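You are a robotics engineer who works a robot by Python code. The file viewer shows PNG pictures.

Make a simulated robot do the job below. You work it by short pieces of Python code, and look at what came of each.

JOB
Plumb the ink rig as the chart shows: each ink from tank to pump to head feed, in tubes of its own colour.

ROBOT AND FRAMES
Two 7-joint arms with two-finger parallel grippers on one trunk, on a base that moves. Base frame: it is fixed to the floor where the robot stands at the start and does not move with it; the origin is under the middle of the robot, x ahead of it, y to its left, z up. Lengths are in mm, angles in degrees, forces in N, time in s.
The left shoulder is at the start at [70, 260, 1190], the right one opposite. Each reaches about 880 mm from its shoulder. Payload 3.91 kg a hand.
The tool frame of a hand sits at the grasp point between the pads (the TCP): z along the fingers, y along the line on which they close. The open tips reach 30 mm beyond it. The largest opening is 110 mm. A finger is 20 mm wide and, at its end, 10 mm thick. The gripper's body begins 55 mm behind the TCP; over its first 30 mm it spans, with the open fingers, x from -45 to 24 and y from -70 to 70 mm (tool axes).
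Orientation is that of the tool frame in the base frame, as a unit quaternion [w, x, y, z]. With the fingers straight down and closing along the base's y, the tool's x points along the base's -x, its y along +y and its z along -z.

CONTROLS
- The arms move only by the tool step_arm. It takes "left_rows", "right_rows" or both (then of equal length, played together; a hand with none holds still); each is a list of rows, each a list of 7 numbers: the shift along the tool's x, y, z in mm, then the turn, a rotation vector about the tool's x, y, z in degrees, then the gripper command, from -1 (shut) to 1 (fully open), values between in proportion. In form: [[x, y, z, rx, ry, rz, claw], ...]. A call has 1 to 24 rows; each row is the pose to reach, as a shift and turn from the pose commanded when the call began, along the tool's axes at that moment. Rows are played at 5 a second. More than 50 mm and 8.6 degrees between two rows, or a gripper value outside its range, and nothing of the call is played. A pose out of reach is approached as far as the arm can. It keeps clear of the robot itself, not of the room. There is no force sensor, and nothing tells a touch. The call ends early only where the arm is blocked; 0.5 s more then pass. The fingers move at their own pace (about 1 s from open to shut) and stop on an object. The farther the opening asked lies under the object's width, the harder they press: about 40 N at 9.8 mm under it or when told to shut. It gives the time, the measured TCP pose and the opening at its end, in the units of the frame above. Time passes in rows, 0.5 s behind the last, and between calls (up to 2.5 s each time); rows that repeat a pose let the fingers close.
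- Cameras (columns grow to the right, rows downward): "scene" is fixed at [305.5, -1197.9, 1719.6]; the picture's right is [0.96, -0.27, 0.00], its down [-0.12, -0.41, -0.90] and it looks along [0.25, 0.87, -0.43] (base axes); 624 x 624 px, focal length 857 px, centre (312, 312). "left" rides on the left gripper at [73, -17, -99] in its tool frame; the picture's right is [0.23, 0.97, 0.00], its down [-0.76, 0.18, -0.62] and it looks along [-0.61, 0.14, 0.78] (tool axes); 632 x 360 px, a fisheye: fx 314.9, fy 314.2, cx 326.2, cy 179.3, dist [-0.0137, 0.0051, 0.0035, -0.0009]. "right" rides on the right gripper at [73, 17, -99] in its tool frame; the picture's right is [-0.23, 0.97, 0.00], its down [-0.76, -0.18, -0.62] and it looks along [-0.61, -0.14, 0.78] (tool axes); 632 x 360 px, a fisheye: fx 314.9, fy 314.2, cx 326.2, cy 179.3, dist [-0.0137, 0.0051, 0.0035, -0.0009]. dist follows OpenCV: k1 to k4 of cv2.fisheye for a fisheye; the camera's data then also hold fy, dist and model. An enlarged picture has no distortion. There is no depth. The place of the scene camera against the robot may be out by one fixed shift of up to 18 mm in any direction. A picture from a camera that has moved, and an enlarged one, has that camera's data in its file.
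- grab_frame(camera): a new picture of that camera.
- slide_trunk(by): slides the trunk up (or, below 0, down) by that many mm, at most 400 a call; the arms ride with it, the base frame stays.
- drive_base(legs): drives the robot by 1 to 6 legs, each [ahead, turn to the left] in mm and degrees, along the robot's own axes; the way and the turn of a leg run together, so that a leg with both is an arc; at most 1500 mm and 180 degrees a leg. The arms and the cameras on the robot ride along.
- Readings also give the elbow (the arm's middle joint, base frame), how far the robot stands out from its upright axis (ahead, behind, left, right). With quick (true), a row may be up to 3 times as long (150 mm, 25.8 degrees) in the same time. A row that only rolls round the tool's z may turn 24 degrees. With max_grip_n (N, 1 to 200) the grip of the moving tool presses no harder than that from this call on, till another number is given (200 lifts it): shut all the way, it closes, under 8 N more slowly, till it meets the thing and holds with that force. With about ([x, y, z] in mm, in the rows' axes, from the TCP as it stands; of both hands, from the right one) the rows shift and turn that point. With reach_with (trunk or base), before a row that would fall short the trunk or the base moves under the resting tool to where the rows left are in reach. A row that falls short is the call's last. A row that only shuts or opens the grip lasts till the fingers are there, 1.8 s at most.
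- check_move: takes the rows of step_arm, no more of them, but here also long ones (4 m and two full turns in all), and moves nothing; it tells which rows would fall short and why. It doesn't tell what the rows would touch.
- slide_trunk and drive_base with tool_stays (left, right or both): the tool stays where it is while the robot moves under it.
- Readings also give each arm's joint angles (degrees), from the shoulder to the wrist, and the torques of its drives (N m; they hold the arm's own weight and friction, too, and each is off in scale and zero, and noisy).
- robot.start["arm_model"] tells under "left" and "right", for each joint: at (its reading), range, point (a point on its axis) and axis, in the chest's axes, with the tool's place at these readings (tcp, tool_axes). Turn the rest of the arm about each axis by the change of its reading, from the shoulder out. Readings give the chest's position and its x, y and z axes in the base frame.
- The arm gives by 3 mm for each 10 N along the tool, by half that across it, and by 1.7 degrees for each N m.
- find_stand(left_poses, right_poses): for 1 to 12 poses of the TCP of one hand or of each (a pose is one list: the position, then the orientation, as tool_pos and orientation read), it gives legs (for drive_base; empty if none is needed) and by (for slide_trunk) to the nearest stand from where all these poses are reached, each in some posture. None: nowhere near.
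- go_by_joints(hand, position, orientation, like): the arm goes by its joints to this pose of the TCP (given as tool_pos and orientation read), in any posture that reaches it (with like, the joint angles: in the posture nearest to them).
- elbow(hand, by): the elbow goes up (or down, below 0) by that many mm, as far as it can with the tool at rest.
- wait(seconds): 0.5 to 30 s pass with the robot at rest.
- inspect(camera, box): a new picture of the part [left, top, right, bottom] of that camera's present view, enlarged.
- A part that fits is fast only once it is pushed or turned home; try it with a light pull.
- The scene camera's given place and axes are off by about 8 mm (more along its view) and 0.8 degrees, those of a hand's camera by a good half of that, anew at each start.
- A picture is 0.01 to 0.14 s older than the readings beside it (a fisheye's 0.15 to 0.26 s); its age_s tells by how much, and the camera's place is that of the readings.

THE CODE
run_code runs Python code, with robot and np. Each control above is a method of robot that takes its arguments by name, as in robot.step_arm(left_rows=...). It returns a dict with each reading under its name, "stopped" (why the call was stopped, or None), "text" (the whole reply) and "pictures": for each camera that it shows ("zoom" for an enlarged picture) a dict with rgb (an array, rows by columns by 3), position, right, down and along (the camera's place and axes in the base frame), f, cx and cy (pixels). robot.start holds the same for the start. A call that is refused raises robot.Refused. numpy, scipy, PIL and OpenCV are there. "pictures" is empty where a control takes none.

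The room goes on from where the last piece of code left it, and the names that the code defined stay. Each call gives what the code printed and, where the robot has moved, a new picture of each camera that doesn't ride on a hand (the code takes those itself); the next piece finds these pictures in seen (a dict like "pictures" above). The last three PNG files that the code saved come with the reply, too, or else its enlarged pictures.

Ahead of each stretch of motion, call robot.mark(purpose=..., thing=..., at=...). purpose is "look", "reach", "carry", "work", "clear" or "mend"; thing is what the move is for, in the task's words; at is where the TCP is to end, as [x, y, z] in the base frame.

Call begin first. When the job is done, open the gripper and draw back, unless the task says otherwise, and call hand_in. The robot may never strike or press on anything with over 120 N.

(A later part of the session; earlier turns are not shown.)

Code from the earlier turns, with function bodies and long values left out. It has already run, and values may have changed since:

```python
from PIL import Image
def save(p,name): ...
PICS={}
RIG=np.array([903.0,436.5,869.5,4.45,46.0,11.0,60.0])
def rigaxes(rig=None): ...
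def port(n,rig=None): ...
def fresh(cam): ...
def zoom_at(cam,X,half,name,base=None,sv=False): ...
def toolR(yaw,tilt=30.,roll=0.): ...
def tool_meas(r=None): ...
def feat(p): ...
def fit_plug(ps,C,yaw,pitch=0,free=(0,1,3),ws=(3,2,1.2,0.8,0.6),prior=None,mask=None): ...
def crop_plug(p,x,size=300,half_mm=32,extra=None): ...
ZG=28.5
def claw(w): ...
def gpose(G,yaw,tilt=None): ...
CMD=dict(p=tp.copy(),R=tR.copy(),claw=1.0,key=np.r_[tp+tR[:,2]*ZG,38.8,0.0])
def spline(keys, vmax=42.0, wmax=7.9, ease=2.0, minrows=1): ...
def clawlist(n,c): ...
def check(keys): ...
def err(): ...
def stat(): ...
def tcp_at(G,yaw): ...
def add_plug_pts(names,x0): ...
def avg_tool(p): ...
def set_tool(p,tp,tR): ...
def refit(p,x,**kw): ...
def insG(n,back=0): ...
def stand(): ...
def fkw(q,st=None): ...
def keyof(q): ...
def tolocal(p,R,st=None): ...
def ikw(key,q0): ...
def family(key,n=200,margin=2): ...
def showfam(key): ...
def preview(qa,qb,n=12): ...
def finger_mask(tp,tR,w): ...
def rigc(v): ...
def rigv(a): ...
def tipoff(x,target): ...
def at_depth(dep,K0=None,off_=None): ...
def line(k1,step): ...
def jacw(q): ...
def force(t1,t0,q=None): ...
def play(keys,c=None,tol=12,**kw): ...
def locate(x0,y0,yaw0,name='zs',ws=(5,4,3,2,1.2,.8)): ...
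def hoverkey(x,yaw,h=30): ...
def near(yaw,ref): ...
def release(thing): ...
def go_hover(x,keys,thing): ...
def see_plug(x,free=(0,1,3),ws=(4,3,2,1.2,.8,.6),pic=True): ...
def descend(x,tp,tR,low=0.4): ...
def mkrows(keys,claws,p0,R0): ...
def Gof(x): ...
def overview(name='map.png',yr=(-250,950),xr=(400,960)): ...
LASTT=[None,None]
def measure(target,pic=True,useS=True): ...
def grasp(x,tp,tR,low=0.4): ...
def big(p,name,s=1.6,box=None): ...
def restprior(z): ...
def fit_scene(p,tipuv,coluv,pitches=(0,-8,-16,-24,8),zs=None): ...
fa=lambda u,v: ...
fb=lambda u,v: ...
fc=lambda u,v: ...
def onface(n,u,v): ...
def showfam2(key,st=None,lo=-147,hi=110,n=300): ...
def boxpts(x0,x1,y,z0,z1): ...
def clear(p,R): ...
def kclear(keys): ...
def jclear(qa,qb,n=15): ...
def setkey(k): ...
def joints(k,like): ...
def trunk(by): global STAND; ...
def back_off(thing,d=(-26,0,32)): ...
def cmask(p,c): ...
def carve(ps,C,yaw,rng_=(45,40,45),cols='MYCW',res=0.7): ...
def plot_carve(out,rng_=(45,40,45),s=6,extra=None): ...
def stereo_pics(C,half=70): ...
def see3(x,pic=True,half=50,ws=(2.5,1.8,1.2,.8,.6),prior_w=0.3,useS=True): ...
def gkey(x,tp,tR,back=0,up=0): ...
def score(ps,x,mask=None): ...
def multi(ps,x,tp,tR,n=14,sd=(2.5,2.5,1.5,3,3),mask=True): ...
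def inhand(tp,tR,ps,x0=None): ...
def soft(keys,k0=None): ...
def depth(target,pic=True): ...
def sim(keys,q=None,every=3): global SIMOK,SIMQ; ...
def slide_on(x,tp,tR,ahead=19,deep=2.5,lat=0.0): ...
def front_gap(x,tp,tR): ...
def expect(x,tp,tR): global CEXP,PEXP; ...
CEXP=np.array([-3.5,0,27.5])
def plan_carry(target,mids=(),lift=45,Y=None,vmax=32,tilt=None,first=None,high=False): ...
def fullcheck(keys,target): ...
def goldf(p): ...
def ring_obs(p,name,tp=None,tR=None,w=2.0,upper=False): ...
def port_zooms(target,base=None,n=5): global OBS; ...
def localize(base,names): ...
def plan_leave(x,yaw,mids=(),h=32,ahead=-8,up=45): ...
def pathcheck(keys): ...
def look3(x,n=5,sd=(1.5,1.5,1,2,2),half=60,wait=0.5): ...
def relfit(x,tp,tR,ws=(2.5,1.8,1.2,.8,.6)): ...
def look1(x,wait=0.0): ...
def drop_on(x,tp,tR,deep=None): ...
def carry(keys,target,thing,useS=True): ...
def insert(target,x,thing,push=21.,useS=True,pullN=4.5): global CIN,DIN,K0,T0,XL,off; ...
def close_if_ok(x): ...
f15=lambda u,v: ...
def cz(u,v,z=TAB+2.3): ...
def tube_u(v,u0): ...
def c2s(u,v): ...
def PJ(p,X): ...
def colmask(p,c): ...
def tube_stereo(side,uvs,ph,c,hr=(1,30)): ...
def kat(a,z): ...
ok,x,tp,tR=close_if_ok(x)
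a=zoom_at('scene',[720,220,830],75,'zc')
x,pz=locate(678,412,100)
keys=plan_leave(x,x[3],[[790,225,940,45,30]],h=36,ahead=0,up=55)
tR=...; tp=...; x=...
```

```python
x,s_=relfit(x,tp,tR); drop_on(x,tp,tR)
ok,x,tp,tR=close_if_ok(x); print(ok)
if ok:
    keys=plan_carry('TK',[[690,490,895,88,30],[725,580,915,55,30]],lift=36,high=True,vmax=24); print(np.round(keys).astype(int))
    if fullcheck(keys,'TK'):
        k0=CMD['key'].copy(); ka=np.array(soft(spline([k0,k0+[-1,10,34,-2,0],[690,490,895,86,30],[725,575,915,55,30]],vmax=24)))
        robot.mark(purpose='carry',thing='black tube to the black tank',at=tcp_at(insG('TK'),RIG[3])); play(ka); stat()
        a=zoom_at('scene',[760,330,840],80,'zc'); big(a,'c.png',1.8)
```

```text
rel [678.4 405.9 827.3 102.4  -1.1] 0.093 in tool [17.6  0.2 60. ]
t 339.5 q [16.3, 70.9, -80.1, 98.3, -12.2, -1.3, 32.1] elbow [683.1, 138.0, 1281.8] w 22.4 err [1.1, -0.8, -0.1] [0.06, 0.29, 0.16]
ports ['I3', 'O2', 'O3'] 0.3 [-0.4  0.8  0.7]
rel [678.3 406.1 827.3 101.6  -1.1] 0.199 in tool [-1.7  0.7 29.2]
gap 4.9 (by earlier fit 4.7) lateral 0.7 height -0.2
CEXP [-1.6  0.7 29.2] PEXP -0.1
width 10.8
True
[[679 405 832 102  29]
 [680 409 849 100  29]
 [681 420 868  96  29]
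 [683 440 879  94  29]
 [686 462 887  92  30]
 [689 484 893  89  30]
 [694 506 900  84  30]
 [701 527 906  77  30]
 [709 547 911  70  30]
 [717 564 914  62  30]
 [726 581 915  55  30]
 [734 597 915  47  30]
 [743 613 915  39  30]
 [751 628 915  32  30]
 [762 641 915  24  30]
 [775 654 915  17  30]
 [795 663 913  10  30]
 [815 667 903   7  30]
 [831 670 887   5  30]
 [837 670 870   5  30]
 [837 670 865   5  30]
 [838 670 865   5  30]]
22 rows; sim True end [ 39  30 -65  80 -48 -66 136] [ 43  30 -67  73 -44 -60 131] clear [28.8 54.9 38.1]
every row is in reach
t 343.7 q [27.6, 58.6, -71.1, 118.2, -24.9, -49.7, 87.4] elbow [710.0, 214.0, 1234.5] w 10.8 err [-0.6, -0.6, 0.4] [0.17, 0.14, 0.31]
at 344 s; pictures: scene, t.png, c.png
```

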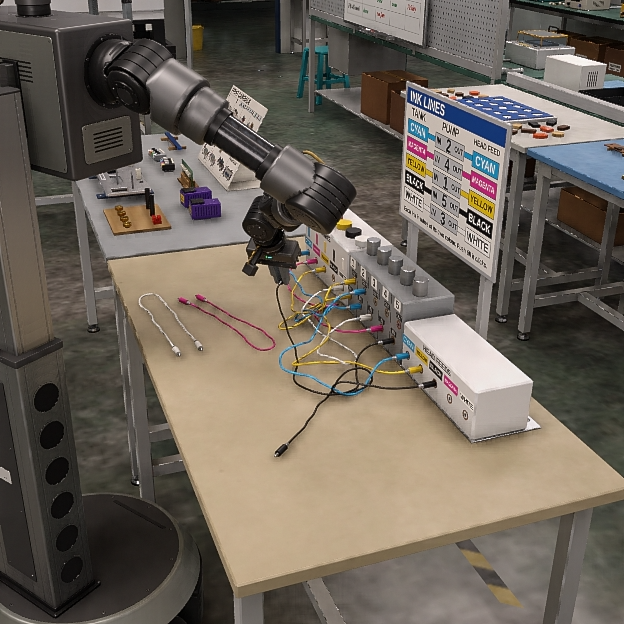

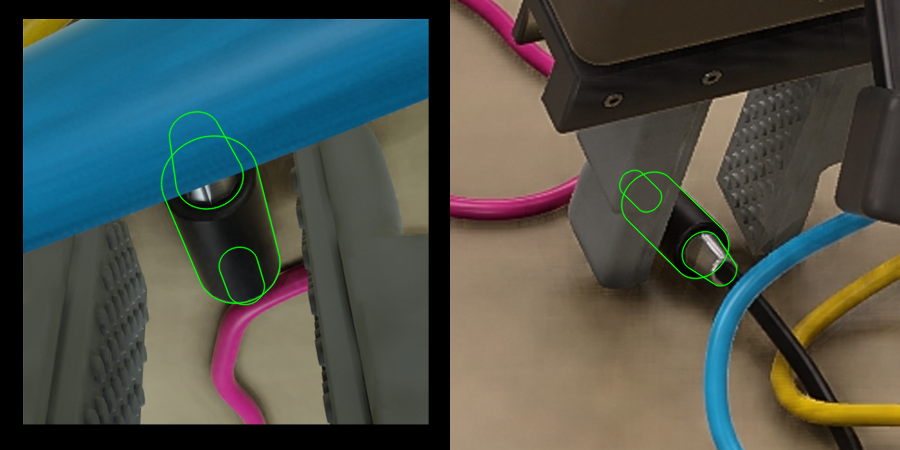

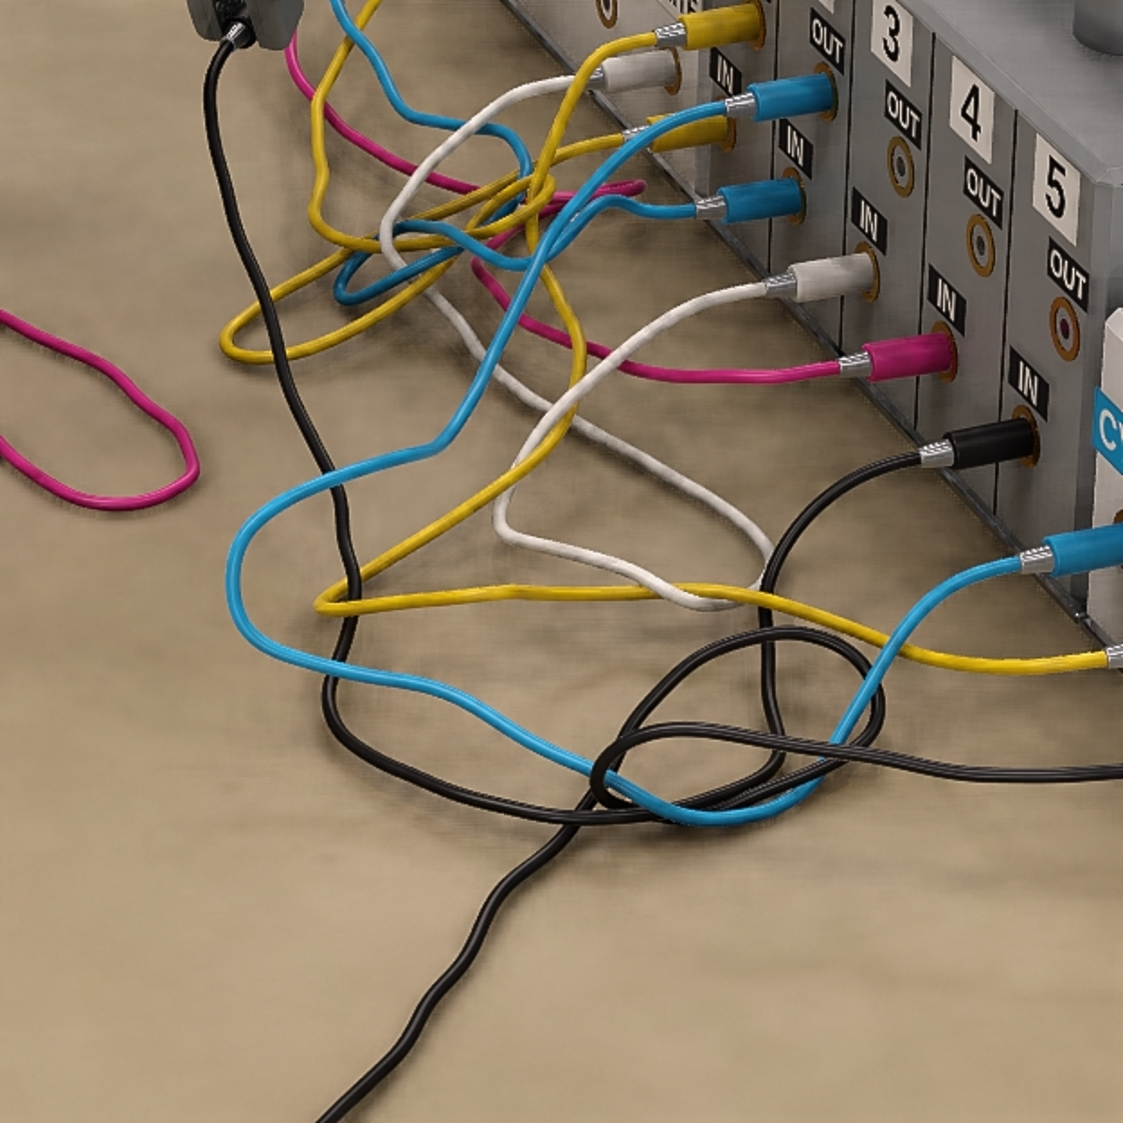

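```python
k0=CMD['key'].copy(); tl=30.; Y=RIG[3]
R=toolR(Y,tl); dl=R@(CEXP*[1,0,1]-[0,0,ZG])-rigaxes()[0]*1.5+rigv([0,-0.5,0.8])
tail=[[*(insG('TK',75)+rigv([0,-10,50])-dl),Y+9,tl],[*(insG('TK',32)+rigv([0,0,24])-dl),Y,tl],[*(insG('TK',24)-dl),Y,tl]]
keys=np.array(soft(spline([k0,*tail],vmax=22)))
if fullcheck(keys,'TK'):
    x=carry(keys,'TK','black tube to the black tank'); a=zoom_at('scene',[760,330,840],80,'zc'); big(a,'c.png',1.8)
```

```text
12 rows; sim True end [ 40  30 -65  79 -48 -66 135] [ 43  30 -67  73 -44 -60 131] clear [28.8 54.4 37.6]
every row is in reach
t 347.6 q [38.5, 29.6, -63.1, 79.5, -46.6, -66.7, 133.3] elbow [703.4, 395.8, 1166.7] w 10.8 err [0.4, 1.8, 0.3] [0.0, -0.05, -0.14]
ports ['I1', 'I2', 'I3', 'O1', 'TK', 'TM', 'TW', 'TY'] max 0.2 corr [-1.32  0.61  0.95  0.08 -0.    0.04] tool-cmd [-1.2   2.85  0.71]
hand C in tool [-1.51 -0.27 29.01] yaw -0.06 pitch 1.03 tip-port [-15.06   3.2    0.43] 0.03 21
both C in tool [-1.98 -0.33 29.75] yaw -0.12 pitch 1.22 tip-port [-14.3    3.13   0.1 ] 0.09 54
at 356 s; pictures: scene, t.png, c.png
```

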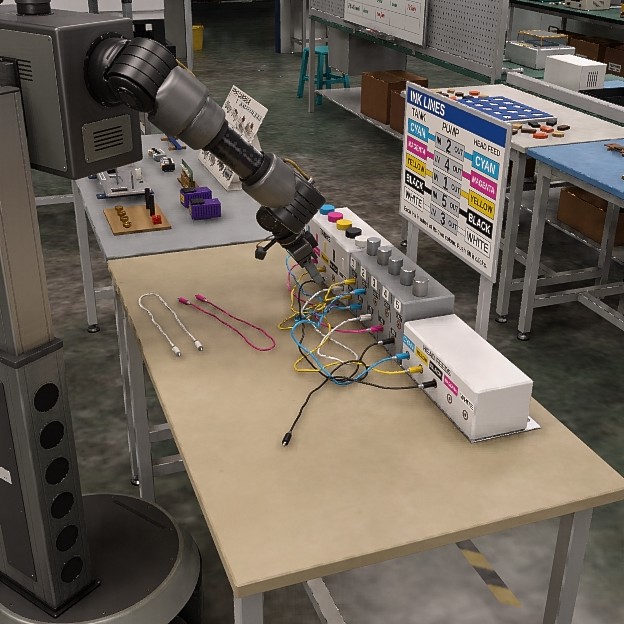

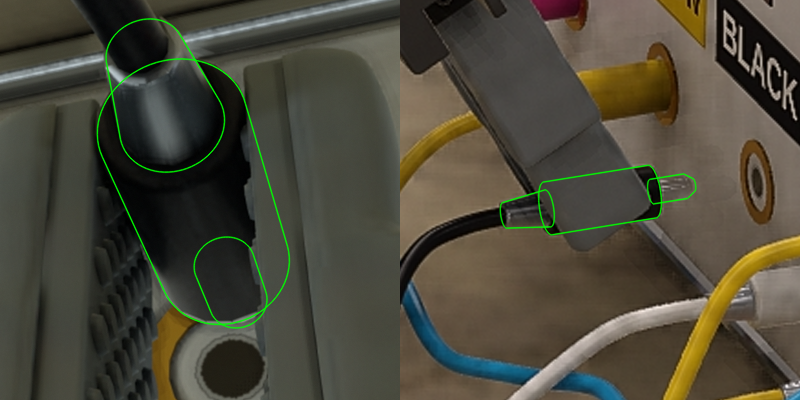

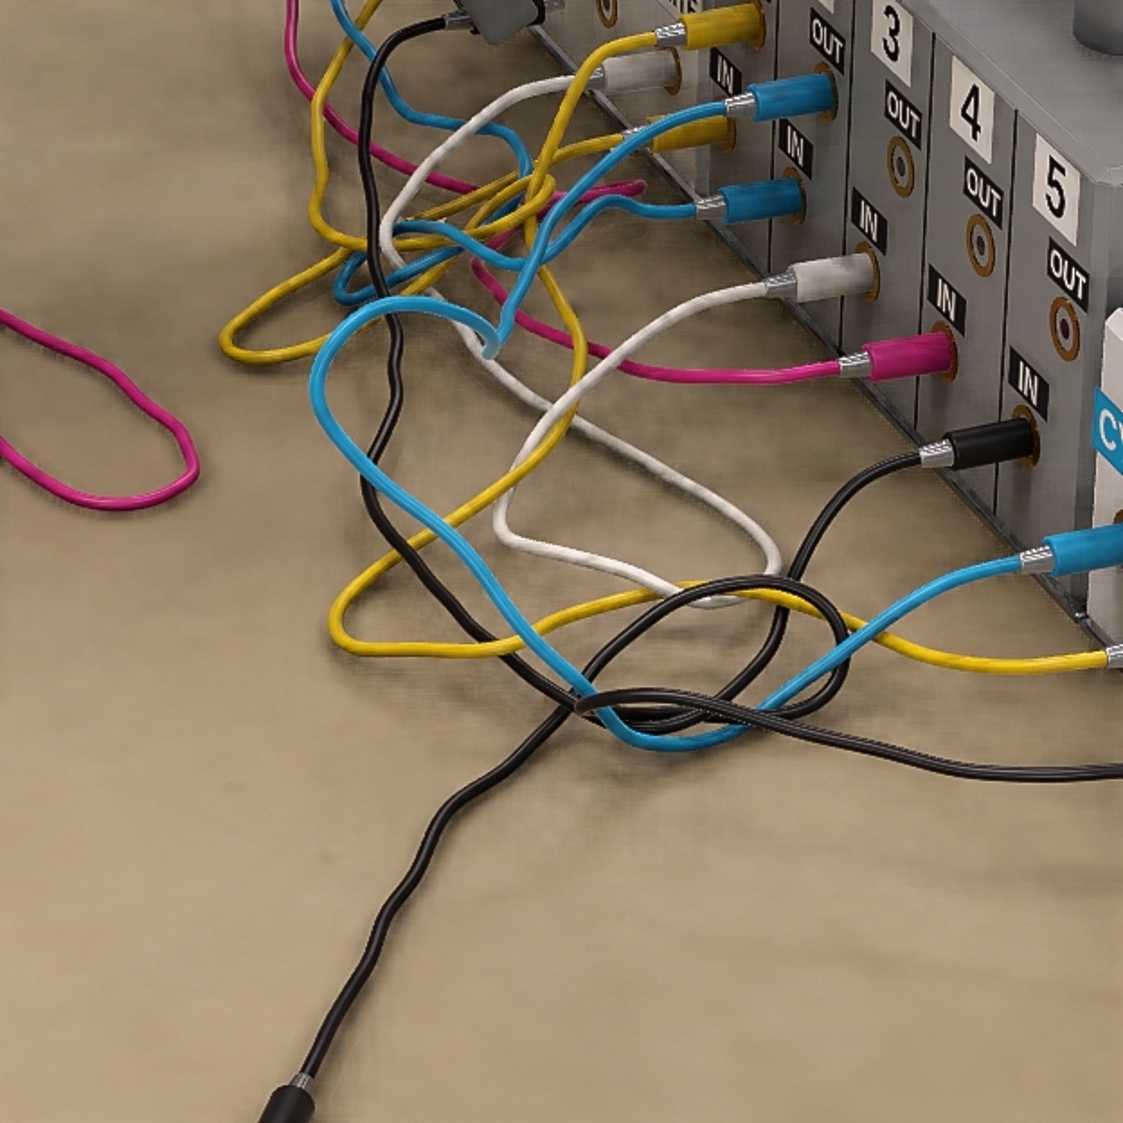

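```python
x=measure('TK')[0]
print(insert('TK',x,'black tube into the black tank',pullN=6.5))
overview()
```

```text
ports ['I1', 'I2', 'I3', 'O1', 'TK', 'TM', 'TW', 'TY'] max 0.2 corr [-1.31  0.55  0.91  0.08 -0.01  0.05] tool-cmd [-1.19  2.84  0.72]
hand C in tool [-1.52 -0.28 29.  ] yaw -0.07 pitch 1.16 tip-port [-15.06   3.19   0.51] 0.03 21
both C in tool [-1.99 -0.33 29.73] yaw -0.14 pitch 1.35 tip-port [-14.29   3.11   0.19] 0.07 55
at mouth [-2.73, 0.89, -0.46] pitch -0.2 7 0.3
tip-port [10.14 -0.06 -0.34] pitch -1.08 | F [16.57  1.65  0.51] ports 3 0.3
tip-port [10.21 -0.09 -0.12] pitch -0.09 | F [-2.33 -2.1  -1.48] ports 3 0.2
True
at 375 s; pictures: scene, t.png, map.png
```

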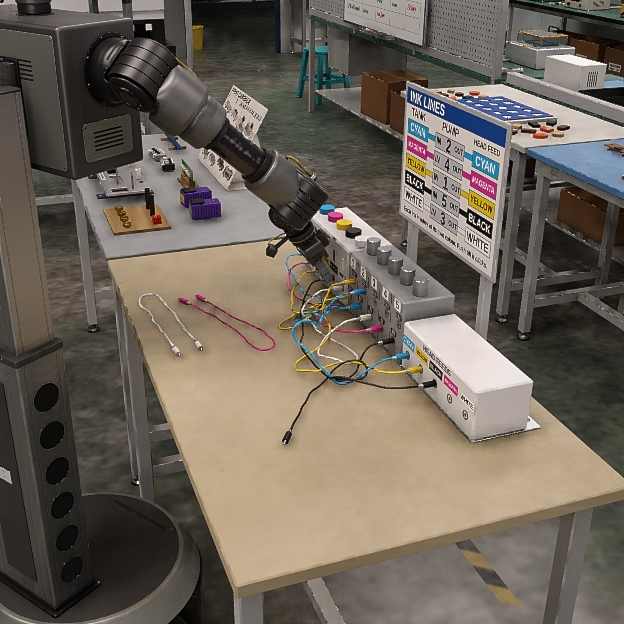

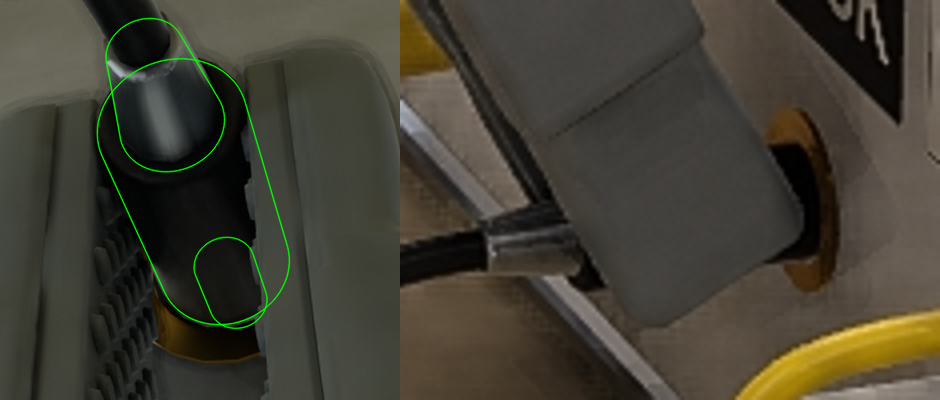

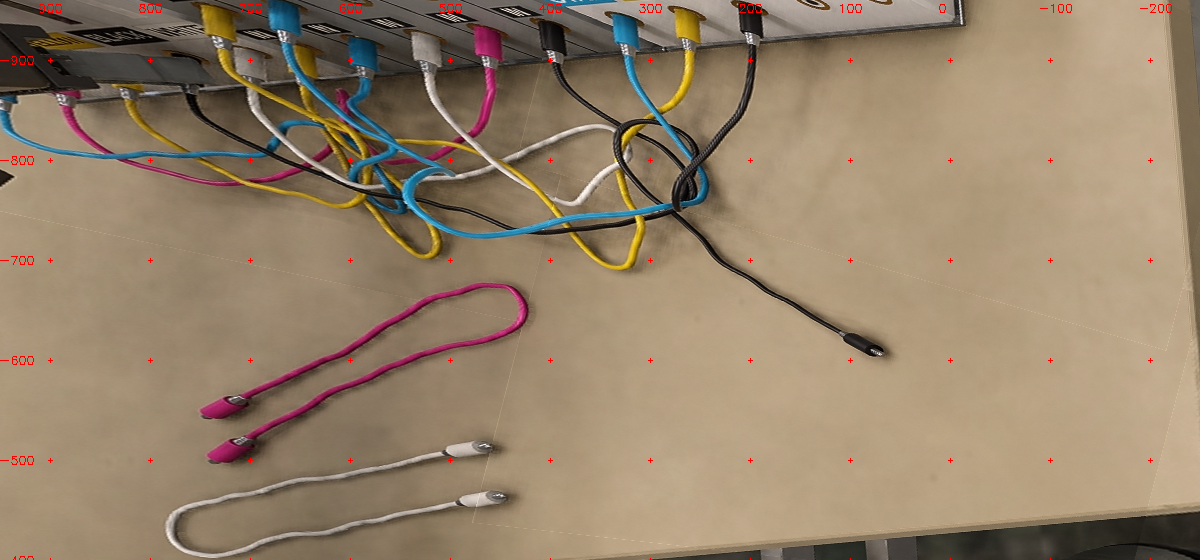

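```python
WOPEN=24
x,pz=locate(615,85,-115); x[3]%=360
keys=plan_leave(x,x[3],[[765,600,965,50,30],[680,350,965,140,30]],h=32,ahead=-8,up=40)
print(np.round(keys).astype(int))
Image.fromarray(crop_plug(pz,x,450,45)).save('t.png')
if pathcheck(keys):
    release('black tube, seated in the tank'); go_hover(x,keys,'second black tube, second plug'); x,tp,tR=look3(x)
```

```text
plug [ 614.3   83.7  826.4 -118.5    0. ] 0.07 94
[[857 670 874   5  29]
 [845 669 901   5  29]
 [821 661 929   9  29]
 [806 650 943  17  29]
 [795 639 952  25  29]
 [786 628 958  32  30]
 [777 617 963  40  30]
 [768 604 965  48  30]
 [758 589 965  56  30]
 [749 572 965  63  30]
 [741 553 965  71  30]
 [733 532 965  79  30]
 [725 511 965  87  30]
 [718 488 965  94  30]
 [711 465 965 102  30]
 [705 441 965 110  30]
 [698 417 965 118  30]
 [692 394 965 125  30]
 [686 370 965 133  30]
 [679 348 965 141  30]
 [673 323 964 149  30]
 [666 295 962 156  30]
 [658 265 959 164  30]
 [651 235 955 172  30]
 [644 204 950 180  30]
 [637 175 943 187  30]
 [632 149 936 195  30]
 [627 126 928 203  30]
 [623 109 919 211  30]
 [620  97 910 218  30]
 [619  93 899 226  30]
 [619  93 882 234  30]
 [619  93 865 240  30]
 [619  93 859 241  30]
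 [619  93 859 241  30]]
35 rows; sim True [ -3  77 -61  97 -58 -26 -98] clear [57.1 48.8 32. ]
every row is in reach
t 383.9 q [1.1, 77.9, -66.7, 96.9, -56.6, -25.4, -97.4] elbow [669.3, 103.4, 1320.0] w 23.7 err [2.4, 0.6, -0.4] [0.15, 0.04, 0.0]
ports [] 0 [0. 0. 0.]
0.123 [614.3  83.  826.9 241.4  -0.7] in tool [ 5.5 -1.1 62.5]
0.123 [614.3  83.  826.9 241.4  -0.7] in tool [ 5.5 -1.1 62.5]
0.123 [614.2  83.  826.9 241.4  -0.7] in tool [ 5.5 -1.1 62.5]
at 384 s; pictures: scene, t.png
```

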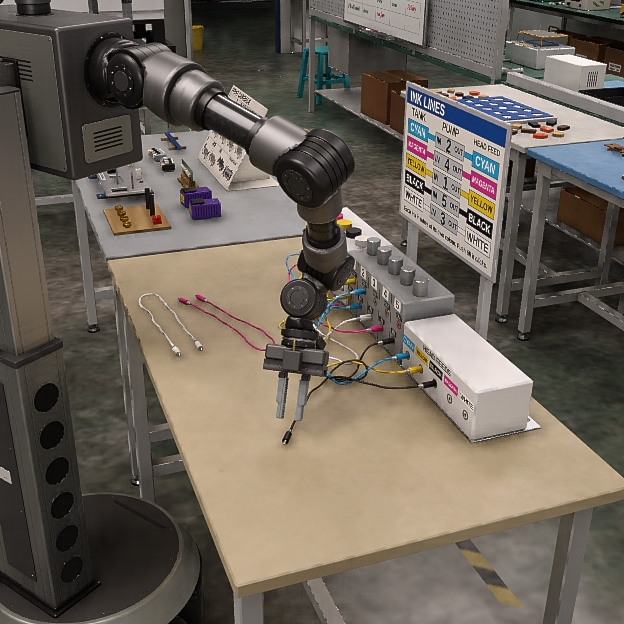

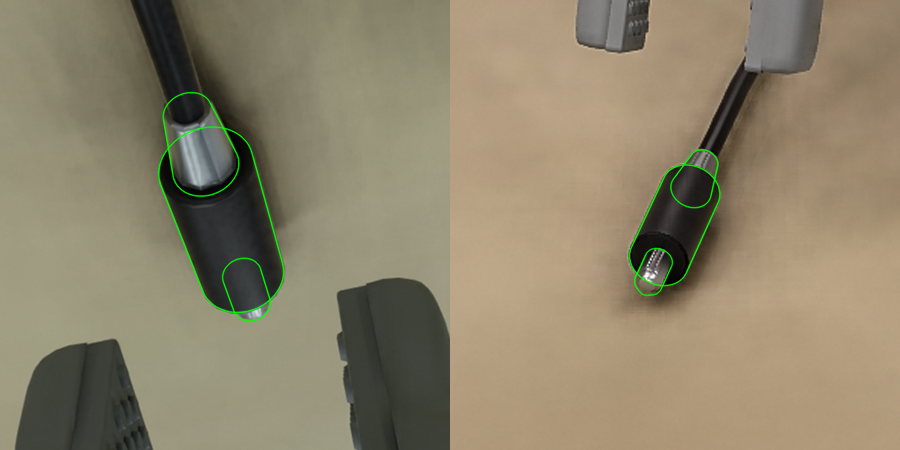

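```python
x,s_=relfit(x,tp,tR); drop_on(x,tp,tR)
ok,x,tp,tR=close_if_ok(x); print(ok)
if ok:
    keys=plan_carry('O5',[[612,140,925,200,30],[652,230,958,145,30],[720,285,970,85,30],[780,297,968,38,30]],lift=48,high=True); print(np.round(keys).astype(int))
    if fullcheck(keys,'O5'):
        x=carry(keys,'O5','second black tube to pump 5 OUT'); a=zoom_at('scene',[780,300,850],70,'zc'); big(a,'c.png',1.8)
```

```text
rel [614.3  83.  826.9 241.4  -0.7] 0.098 in tool [ 5.5 -1.  62.5]
t 385.5 q [-0.4, 74.3, -67.7, 90.8, -52.1, -25.1, -101.4] elbow [658.8, 112.4, 1297.2] w 23.7 err [-1.2, 1.0, 0.1] [0.05, 0.24, 0.11]
ports [] 0 [0. 0. 0.]
rel [613.8  83.6 826.9 241.4  -0.7] 0.104 in tool [-1.5  1.6 28.8]
gap 4.6 (by earlier fit 4.8) lateral 1.6 height -0.5
CEXP [-1.6  2.  28.9] PEXP -0.1
width 10.9
True
[[613  86 834 241  29]
 [613  90 857 239  29]
 [613 100 885 233  29]
 [613 109 899 225  30]
 [612 118 909 218  30]
 [612 127 917 210  30]
 [612 137 923 202  30]
 [613 148 930 194  30]
 [616 161 936 187  30]
 [621 175 941 179  30]
 [627 189 946 171  30]
 [634 203 950 163  30]
 [642 215 954 156  30]
 [649 226 957 148  30]
 [656 236 959 140  30]
 [664 245 962 132  30]
 [673 253 964 125  30]
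 [681 262 966 117  30]
 [691 269 967 109  30]
 [700 275 969 101  30]
 [709 281 970  94  30]
 [719 285 970  86  30]
 [728 288 970  78  30]
 [738 290 970  70  30]
 [747 293 970  63  30]
 [757 295 969  55  30]
 [767 296 969  47  30]
 [778 297 968  40  30]
 [788 297 967  32  30]
 [797 297 966  24  30]
 [809 297 964  16  30]
 [832 297 957   9  30]
 [858 300 940   5  30]
 [869 301 919   5  30]
 [870 301 912   5  30]
 [870 301 912   5  30]]
36 rows; sim True end [ 16  81 -69 104 -12 -39 122] [ 20  79 -67  98 -18 -35 121] clear [28.7 75.2 58.2]
every row is in reach
t 395.2 q [14.7, 80.9, -67.4, 104.1, -12.7, -38.8, 121.6] elbow [685.1, 114.1, 1342.8] w 10.9 err [1.0, -1.9, 1.3] [0.08, 0.07, -0.0]
ports ['HC', 'HY', 'I4', 'I5', 'O4', 'O5'] max 0.3 corr [-0.51  1.02  0.09 -0.02  0.01 -0.01] tool-cmd [0.38 0.45 1.13]
hand C in tool [-1.09 -0.22 29.31] yaw 0.02 pitch 0.49 tip-port [-13.86  -0.25   0.39] 0.04 26
both C in tool [-1.92 -0.25 30.53] yaw -0.01 pitch 1.06 tip-port [-12.54  -0.29  -0.03] 0.04 49
at 395 s; pictures: scene, t.png, c.png
```

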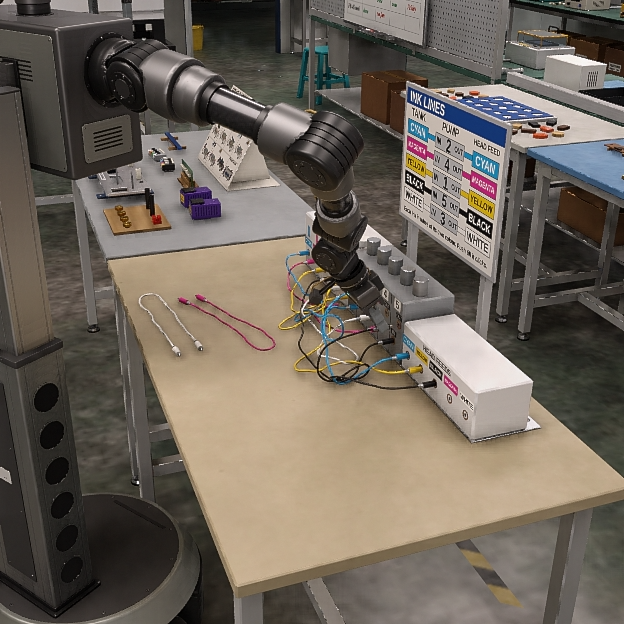

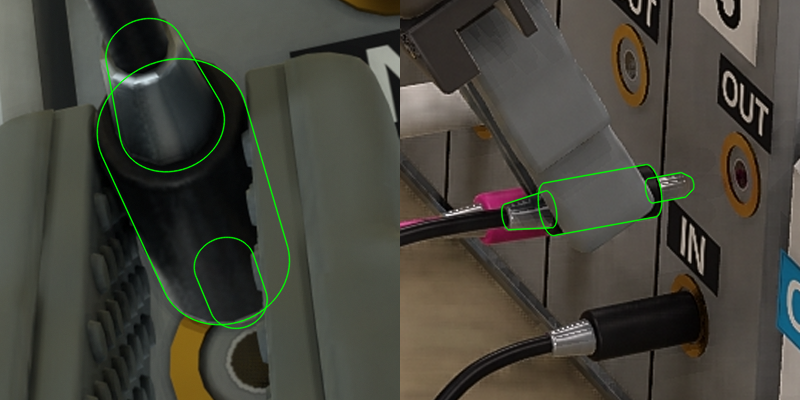

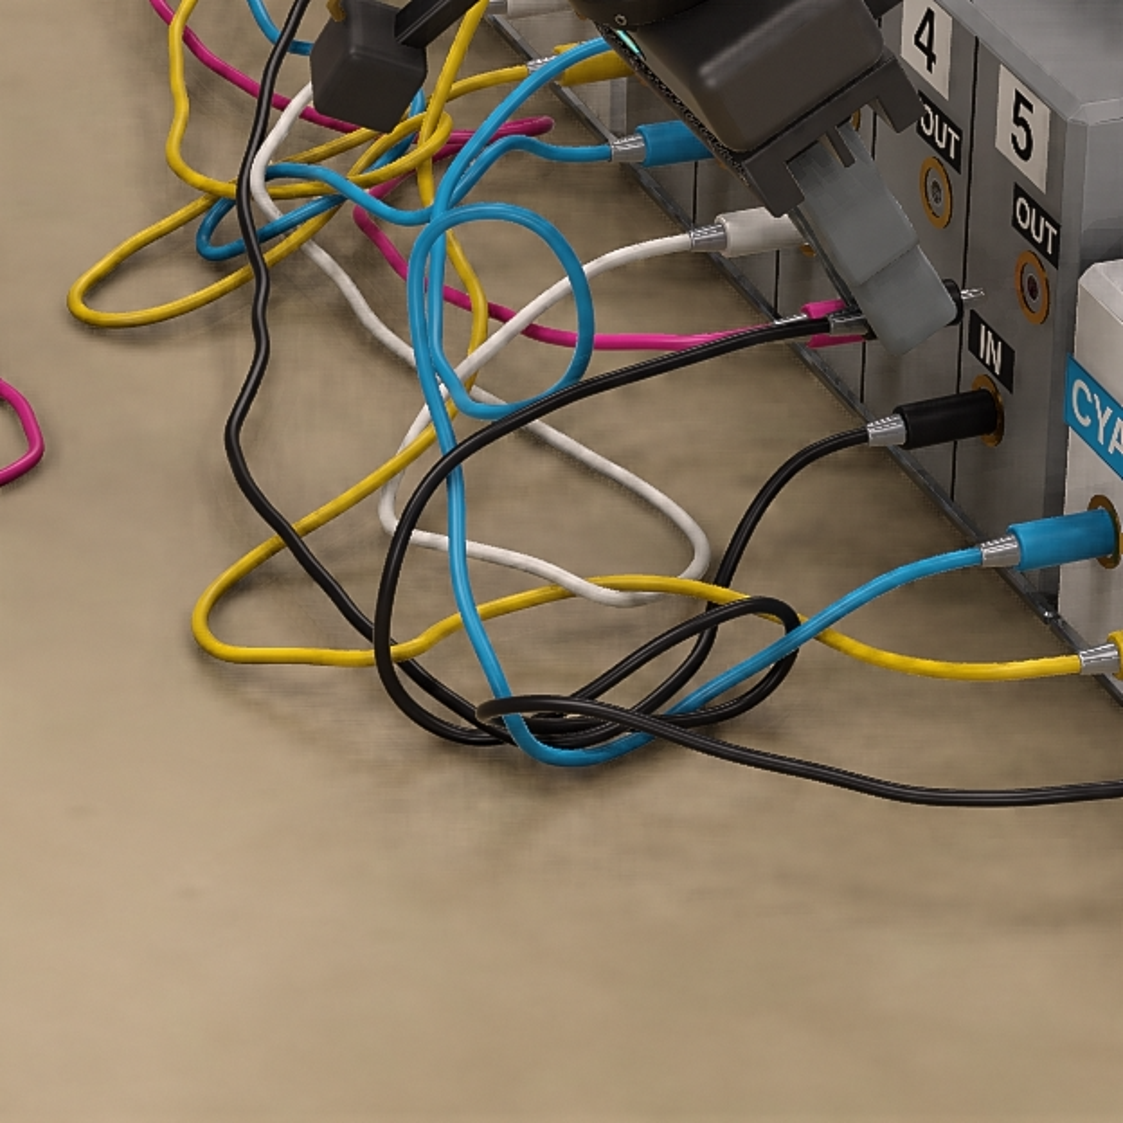

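```python
print(insert('O5',x,'second black tube into pump 5 OUT',pullN=6.5))
overview(); big(fresh('right'),'hand.png',2)
```

```text
at mouth [-5.19, 1.82, -0.29] pitch 1.1 6 0.3
at mouth [-2.29, 0.53, 0.54] pitch 1.0 6 0.3
tip-port [10.33  0.05  0.02] pitch 0.10 | F [18.74  1.3  -3.47] ports 3 0.3
tip-port [10.09  0.05  0.24] pitch 1.48 | F [-4.67  1.53 -0.65] ports 3 0.3
True
at 399 s; pictures: scene, t.png, map.png, hand.png
```

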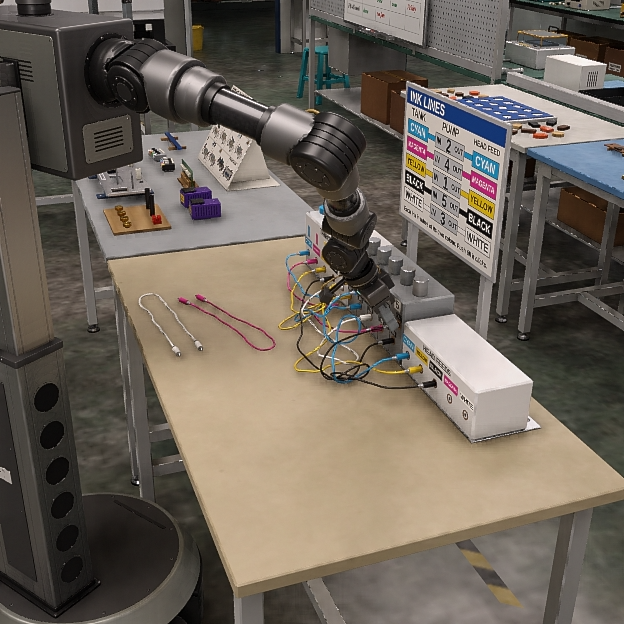

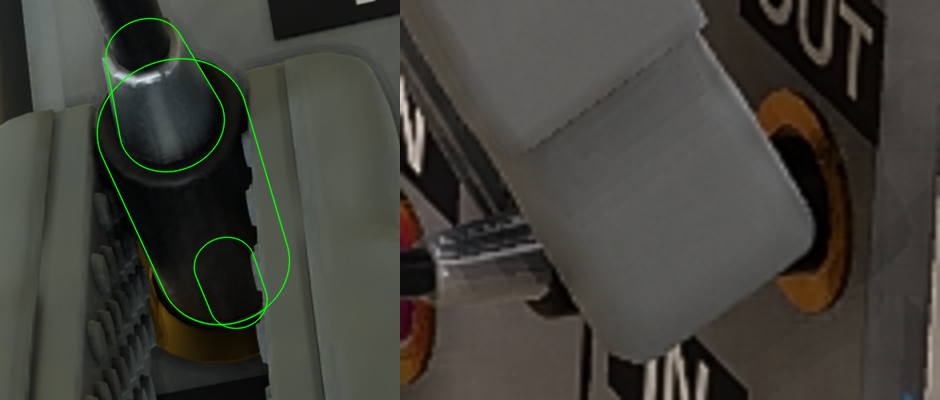

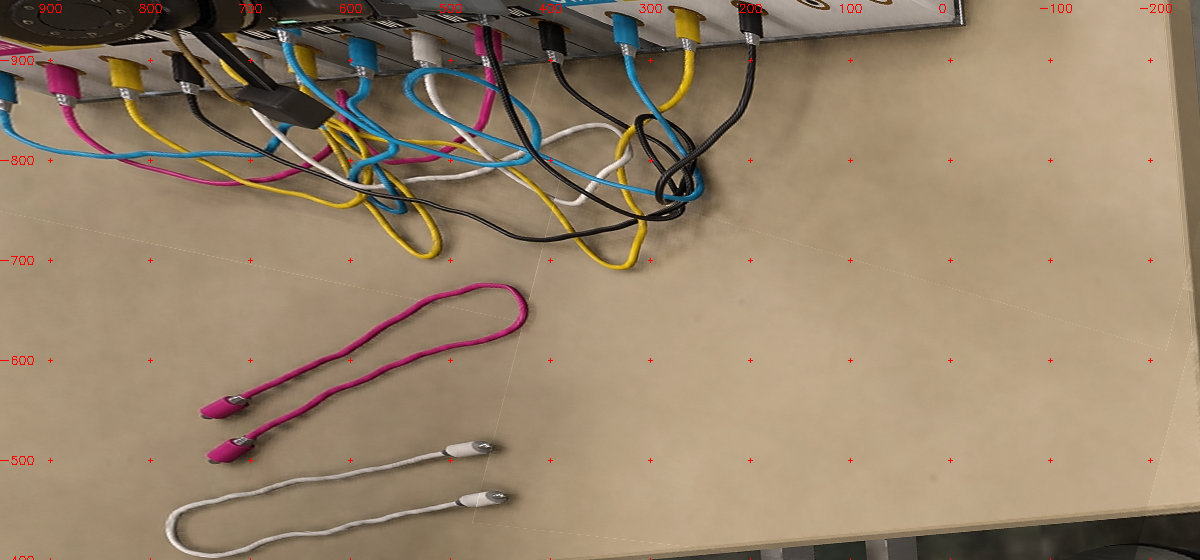

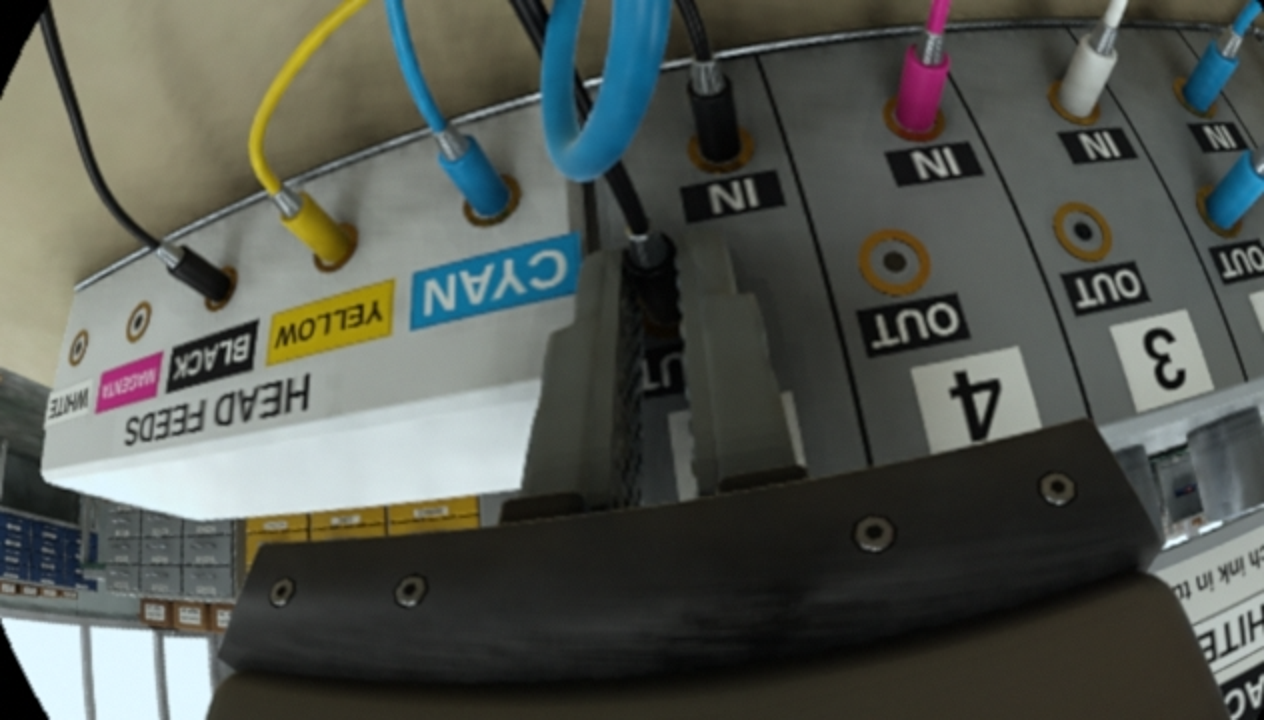

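```python
a=zoom_at('scene',[810,340,900],52,'zd'); big(a,'c.png',1.5)
hb=fresh('right'); tp,tR=LASTT; tp,tR=tool_meas(); set_tool(hb,tp,tR); PICS['hb']=hb
print(CMD['key'])
```

```text
[890.6 301.  911.4   5.   30. ]
at 399 s; pictures: c.png
```

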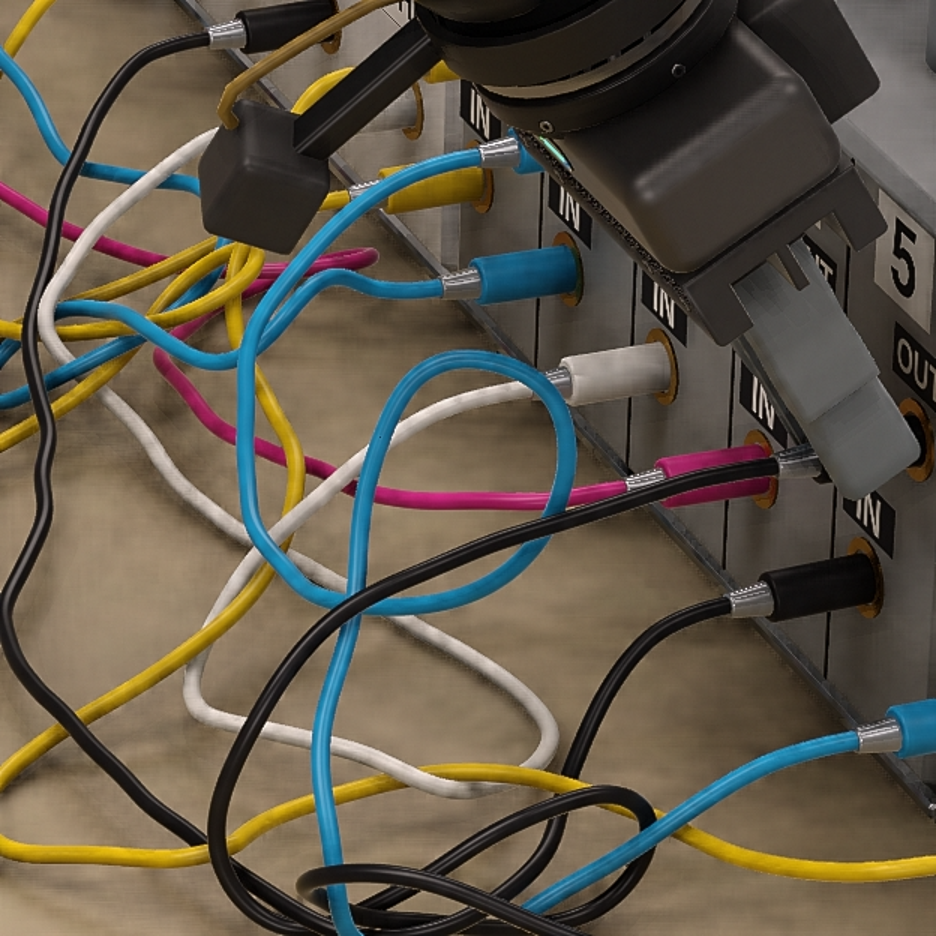

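```python
L=tube_stereo('zd',[(u/1.5,v/1.5) for u,v in [(420,372),(470,360),(520,370),(555,405),(568,460),(555,520),(520,565),(460,598)]],hb,'c',(60,150))
xa,pz=locate(555,722,110); xb,pz2=locate(511,715,110)
Image.fromarray(np.hstack([crop_plug(pz,xa,450,45),crop_plug(pz2,xb,450,45)])).save('t.png')
print(port('O4'),port('O3'),port('HM'),port('HW'))
```

```text
(280.0, 248.0) 3.0 [783.1 292.  951. ]
(313.3333333333333, 240.0) 11.3 [798.7 304.  946.4]
(346.6666666666667, 246.66666666666666) 3.3 [809.  299.1 945. ]
(370.0, 270.0) 9.2 [817.7 299.2 935. ]
(378.6666666666667, 306.6666666666667) 11.7 [823.1 304.4 917.8]
(370.0, 346.6666666666667) 5.7 [817.9 296.8 906.8]
(346.6666666666667, 376.6666666666667) -39.8 [799.5 266.1 913.2]
(306.6666666666667, 398.6666666666667) -170.3 [777.1 240.  921.2]
plug [551.9 721.1 826.4 117.1   0. ] 0.09 94
plug [509.  714.9 826.4 123.4   0. ] 0.09 94
[902.7 364.4 912.3] [897.4 424.1 912.3] [927.9  76.7 865.3] [933.1  17.  865.3]
at 399 s; pictures: t.png
```

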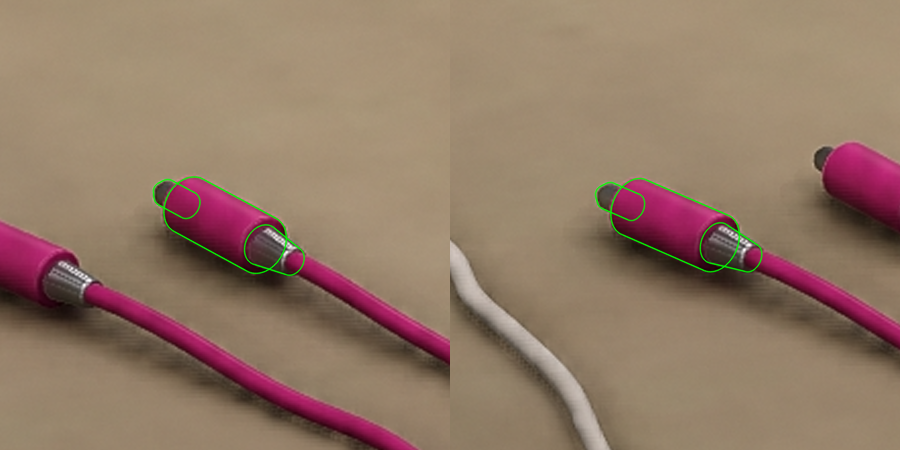

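```python
WOPEN=24
x=xa.copy()
keys=plan_leave(x,x[3],[[835,345,990,15,30],[700,540,965,62,30]],h=32,ahead=-8,up=40)
print(np.round(keys).astype(int))
if pathcheck(keys):
    release('second black tube, seated in pump 5 OUT'); go_hover(x,keys,'second magenta tube, first plug'); x,tp,tR=look3(x)
```

```text
[[888 300 921   5  30]
 [876 299 947   5  30]
 [855 314 976   8  30]
 [834 346 990  15  30]
 [810 379 989  23  30]
 [788 412 986  31  30]
 [767 444 982  38  30]
 [746 476 977  46  30]
 [724 507 971  54  30]
 [701 539 965  62  30]
 [676 570 959  69  30]
 [651 601 953  75  30]
 [625 632 945  81  30]
 [600 662 936  87  30]
 [575 691 924  94  30]
 [559 709 908 102  30]
 [556 712 889 109  30]
 [556 712 866 115  30]
 [556 712 859 117  30]
 [556 712 859 117  30]]
20 rows; sim True [ 36  34 -80 101 -40 -29  47] clear [60.  48.8 32. ]
every row is in reach
t 404.0 q [36.6, 34.3, -80.3, 101.6, -40.7, -29.5, 47.5] elbow [703.6, 362.7, 1163.4] w 23.6 err [0.3, 0.8, 1.1] [0.1, -0.04, -0.03]
ports [] 0 [0. 0. 0.]
0.138 [552.  719.5 826.9 117.7   0.2] in tool [10.1  1.3 61.8]
0.138 [552.  719.5 826.9 117.7   0.2] in tool [10.1  1.3 61.9]
0.138 [552.  719.5 826.9 117.7   0.2] in tool [10.1  1.3 61.9]
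at 405 s; pictures: scene, t.png
```

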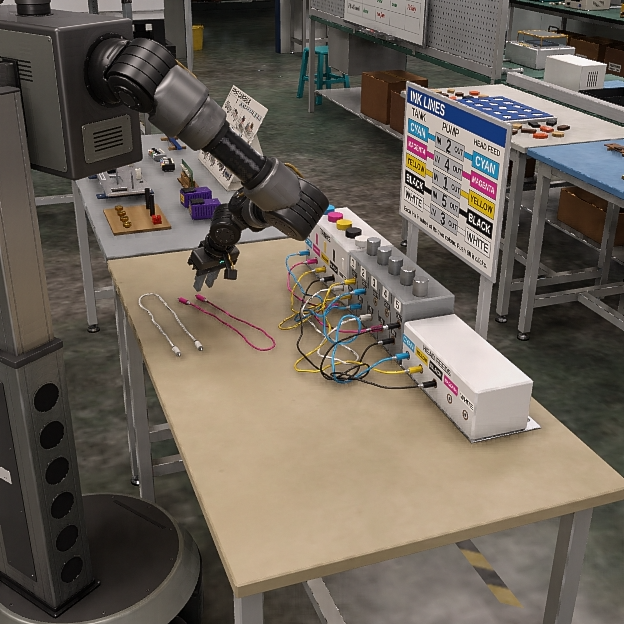

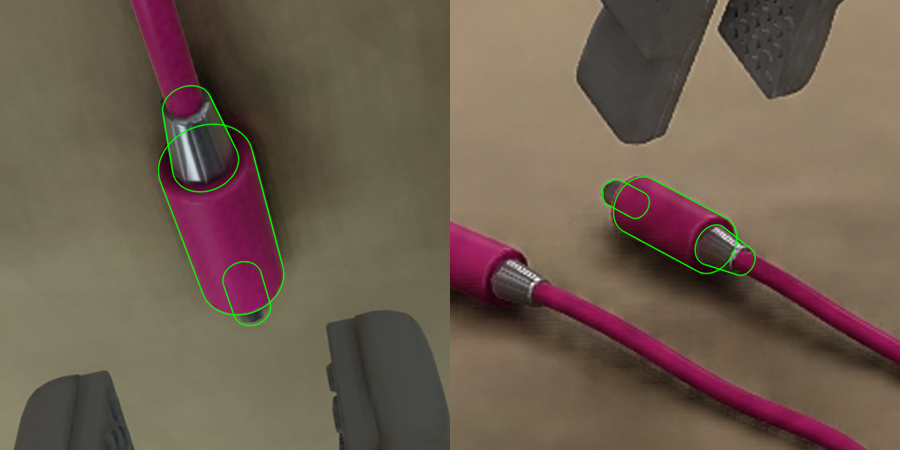

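```python
x,s_=relfit(x,tp,tR); drop_on(x,tp,tR)
ok,x,tp,tR=close_if_ok(x); print(ok)
if ok:
    keys=plan_carry('HM',[[605,590,965,82,30],[665,380,990,48,30],[745,165,955,22,30]],lift=52,high=True,vmax=34); print(np.round(keys).astype(int))
    if fullcheck(keys,'HM'):
        x=carry(keys,'HM','second magenta tube to the magenta head feed'); overview()
```

```text
rel [552.2 719.3 826.9 117.8   0.2] 0.099 in tool [10.3  1.3 61.7]
t 405.6 q [34.2, 32.0, -81.1, 95.0, -36.5, -27.3, 41.6] elbow [689.2, 366.6, 1152.2] w 23.6 err [0.1, -0.4, 2.0] [-0.21, -0.28, -0.29]
ports [] 0 [0. 0. 0.]
rel [552.1 719.5 826.9 117.4   0.2] 0.119 in tool [-2.7 -0.6 29.8]
gap 6.1 (by earlier fit 5.8) lateral -0.6 height -0.2
CEXP [-2.6 -0.6 29.7] PEXP 0.3
width 10.7
True
[[553 716 833 117  30]
 [555 712 857 115  30]
 [559 702 889 111  30]
 [568 681 914 104  30]
 [579 657 934  98  30]
 [590 629 950  91  30]
 [601 600 962  84  30]
 [612 569 970  78  30]
 [622 536 976  72  30]
 [630 504 981  66  30]
 [639 471 985  61  30]
 [648 438 988  56  30]
 [657 405 990  52  30]
 [667 372 990  47  30]
 [678 340 988  43  30]
 [687 307 985  39  30]
 [698 275 980  35  30]
 [709 243 974  31  30]
 [721 212 967  27  30]
 [735 182 959  24  30]
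 [752 153 952  21  30]
 [771 126 944  19  30]
 [792 101 936  17  30]
 [817  81 925  14  30]
 [846  73 911  11  30]
 [875  72 895   5  30]
 [887  72 873   5  30]
 [889  73 865   5  30]
 [889  73 865   5  30]]
29 rows; sim True end [ -7  81 -70  68  14  -3 120] [ -2  78 -68  61   7   2 118] clear [30.  54.9 38.1]
every row is in reach
t 414.5 q [-7.9, 80.9, -69.3, 69.0, 13.6, -3.1, 119.9] elbow [661.5, 90.8, 1341.1] w 10.7 err [-0.2, -0.3, 1.4] [0.17, -0.04, 0.14]
ports ['HC', 'HK', 'HM', 'HW', 'HY'] max 0.2 corr [ 0.11  2.74  0.3   0.07 -0.   -0.03] tool-cmd [-0.58  2.68  1.31]
hand C in tool [-2.28 -0.28 29.67] yaw 0.09 pitch -0.14 tip-port [-14.66   2.11   0.85] 0.04 20
both C in tool [-2.96 -0.34 30.69] yaw -0.51 pitch -0.05 tip-port [-13.56   1.82   0.34] 0.05 45
at 415 s; pictures: scene, t.png, map.png
```

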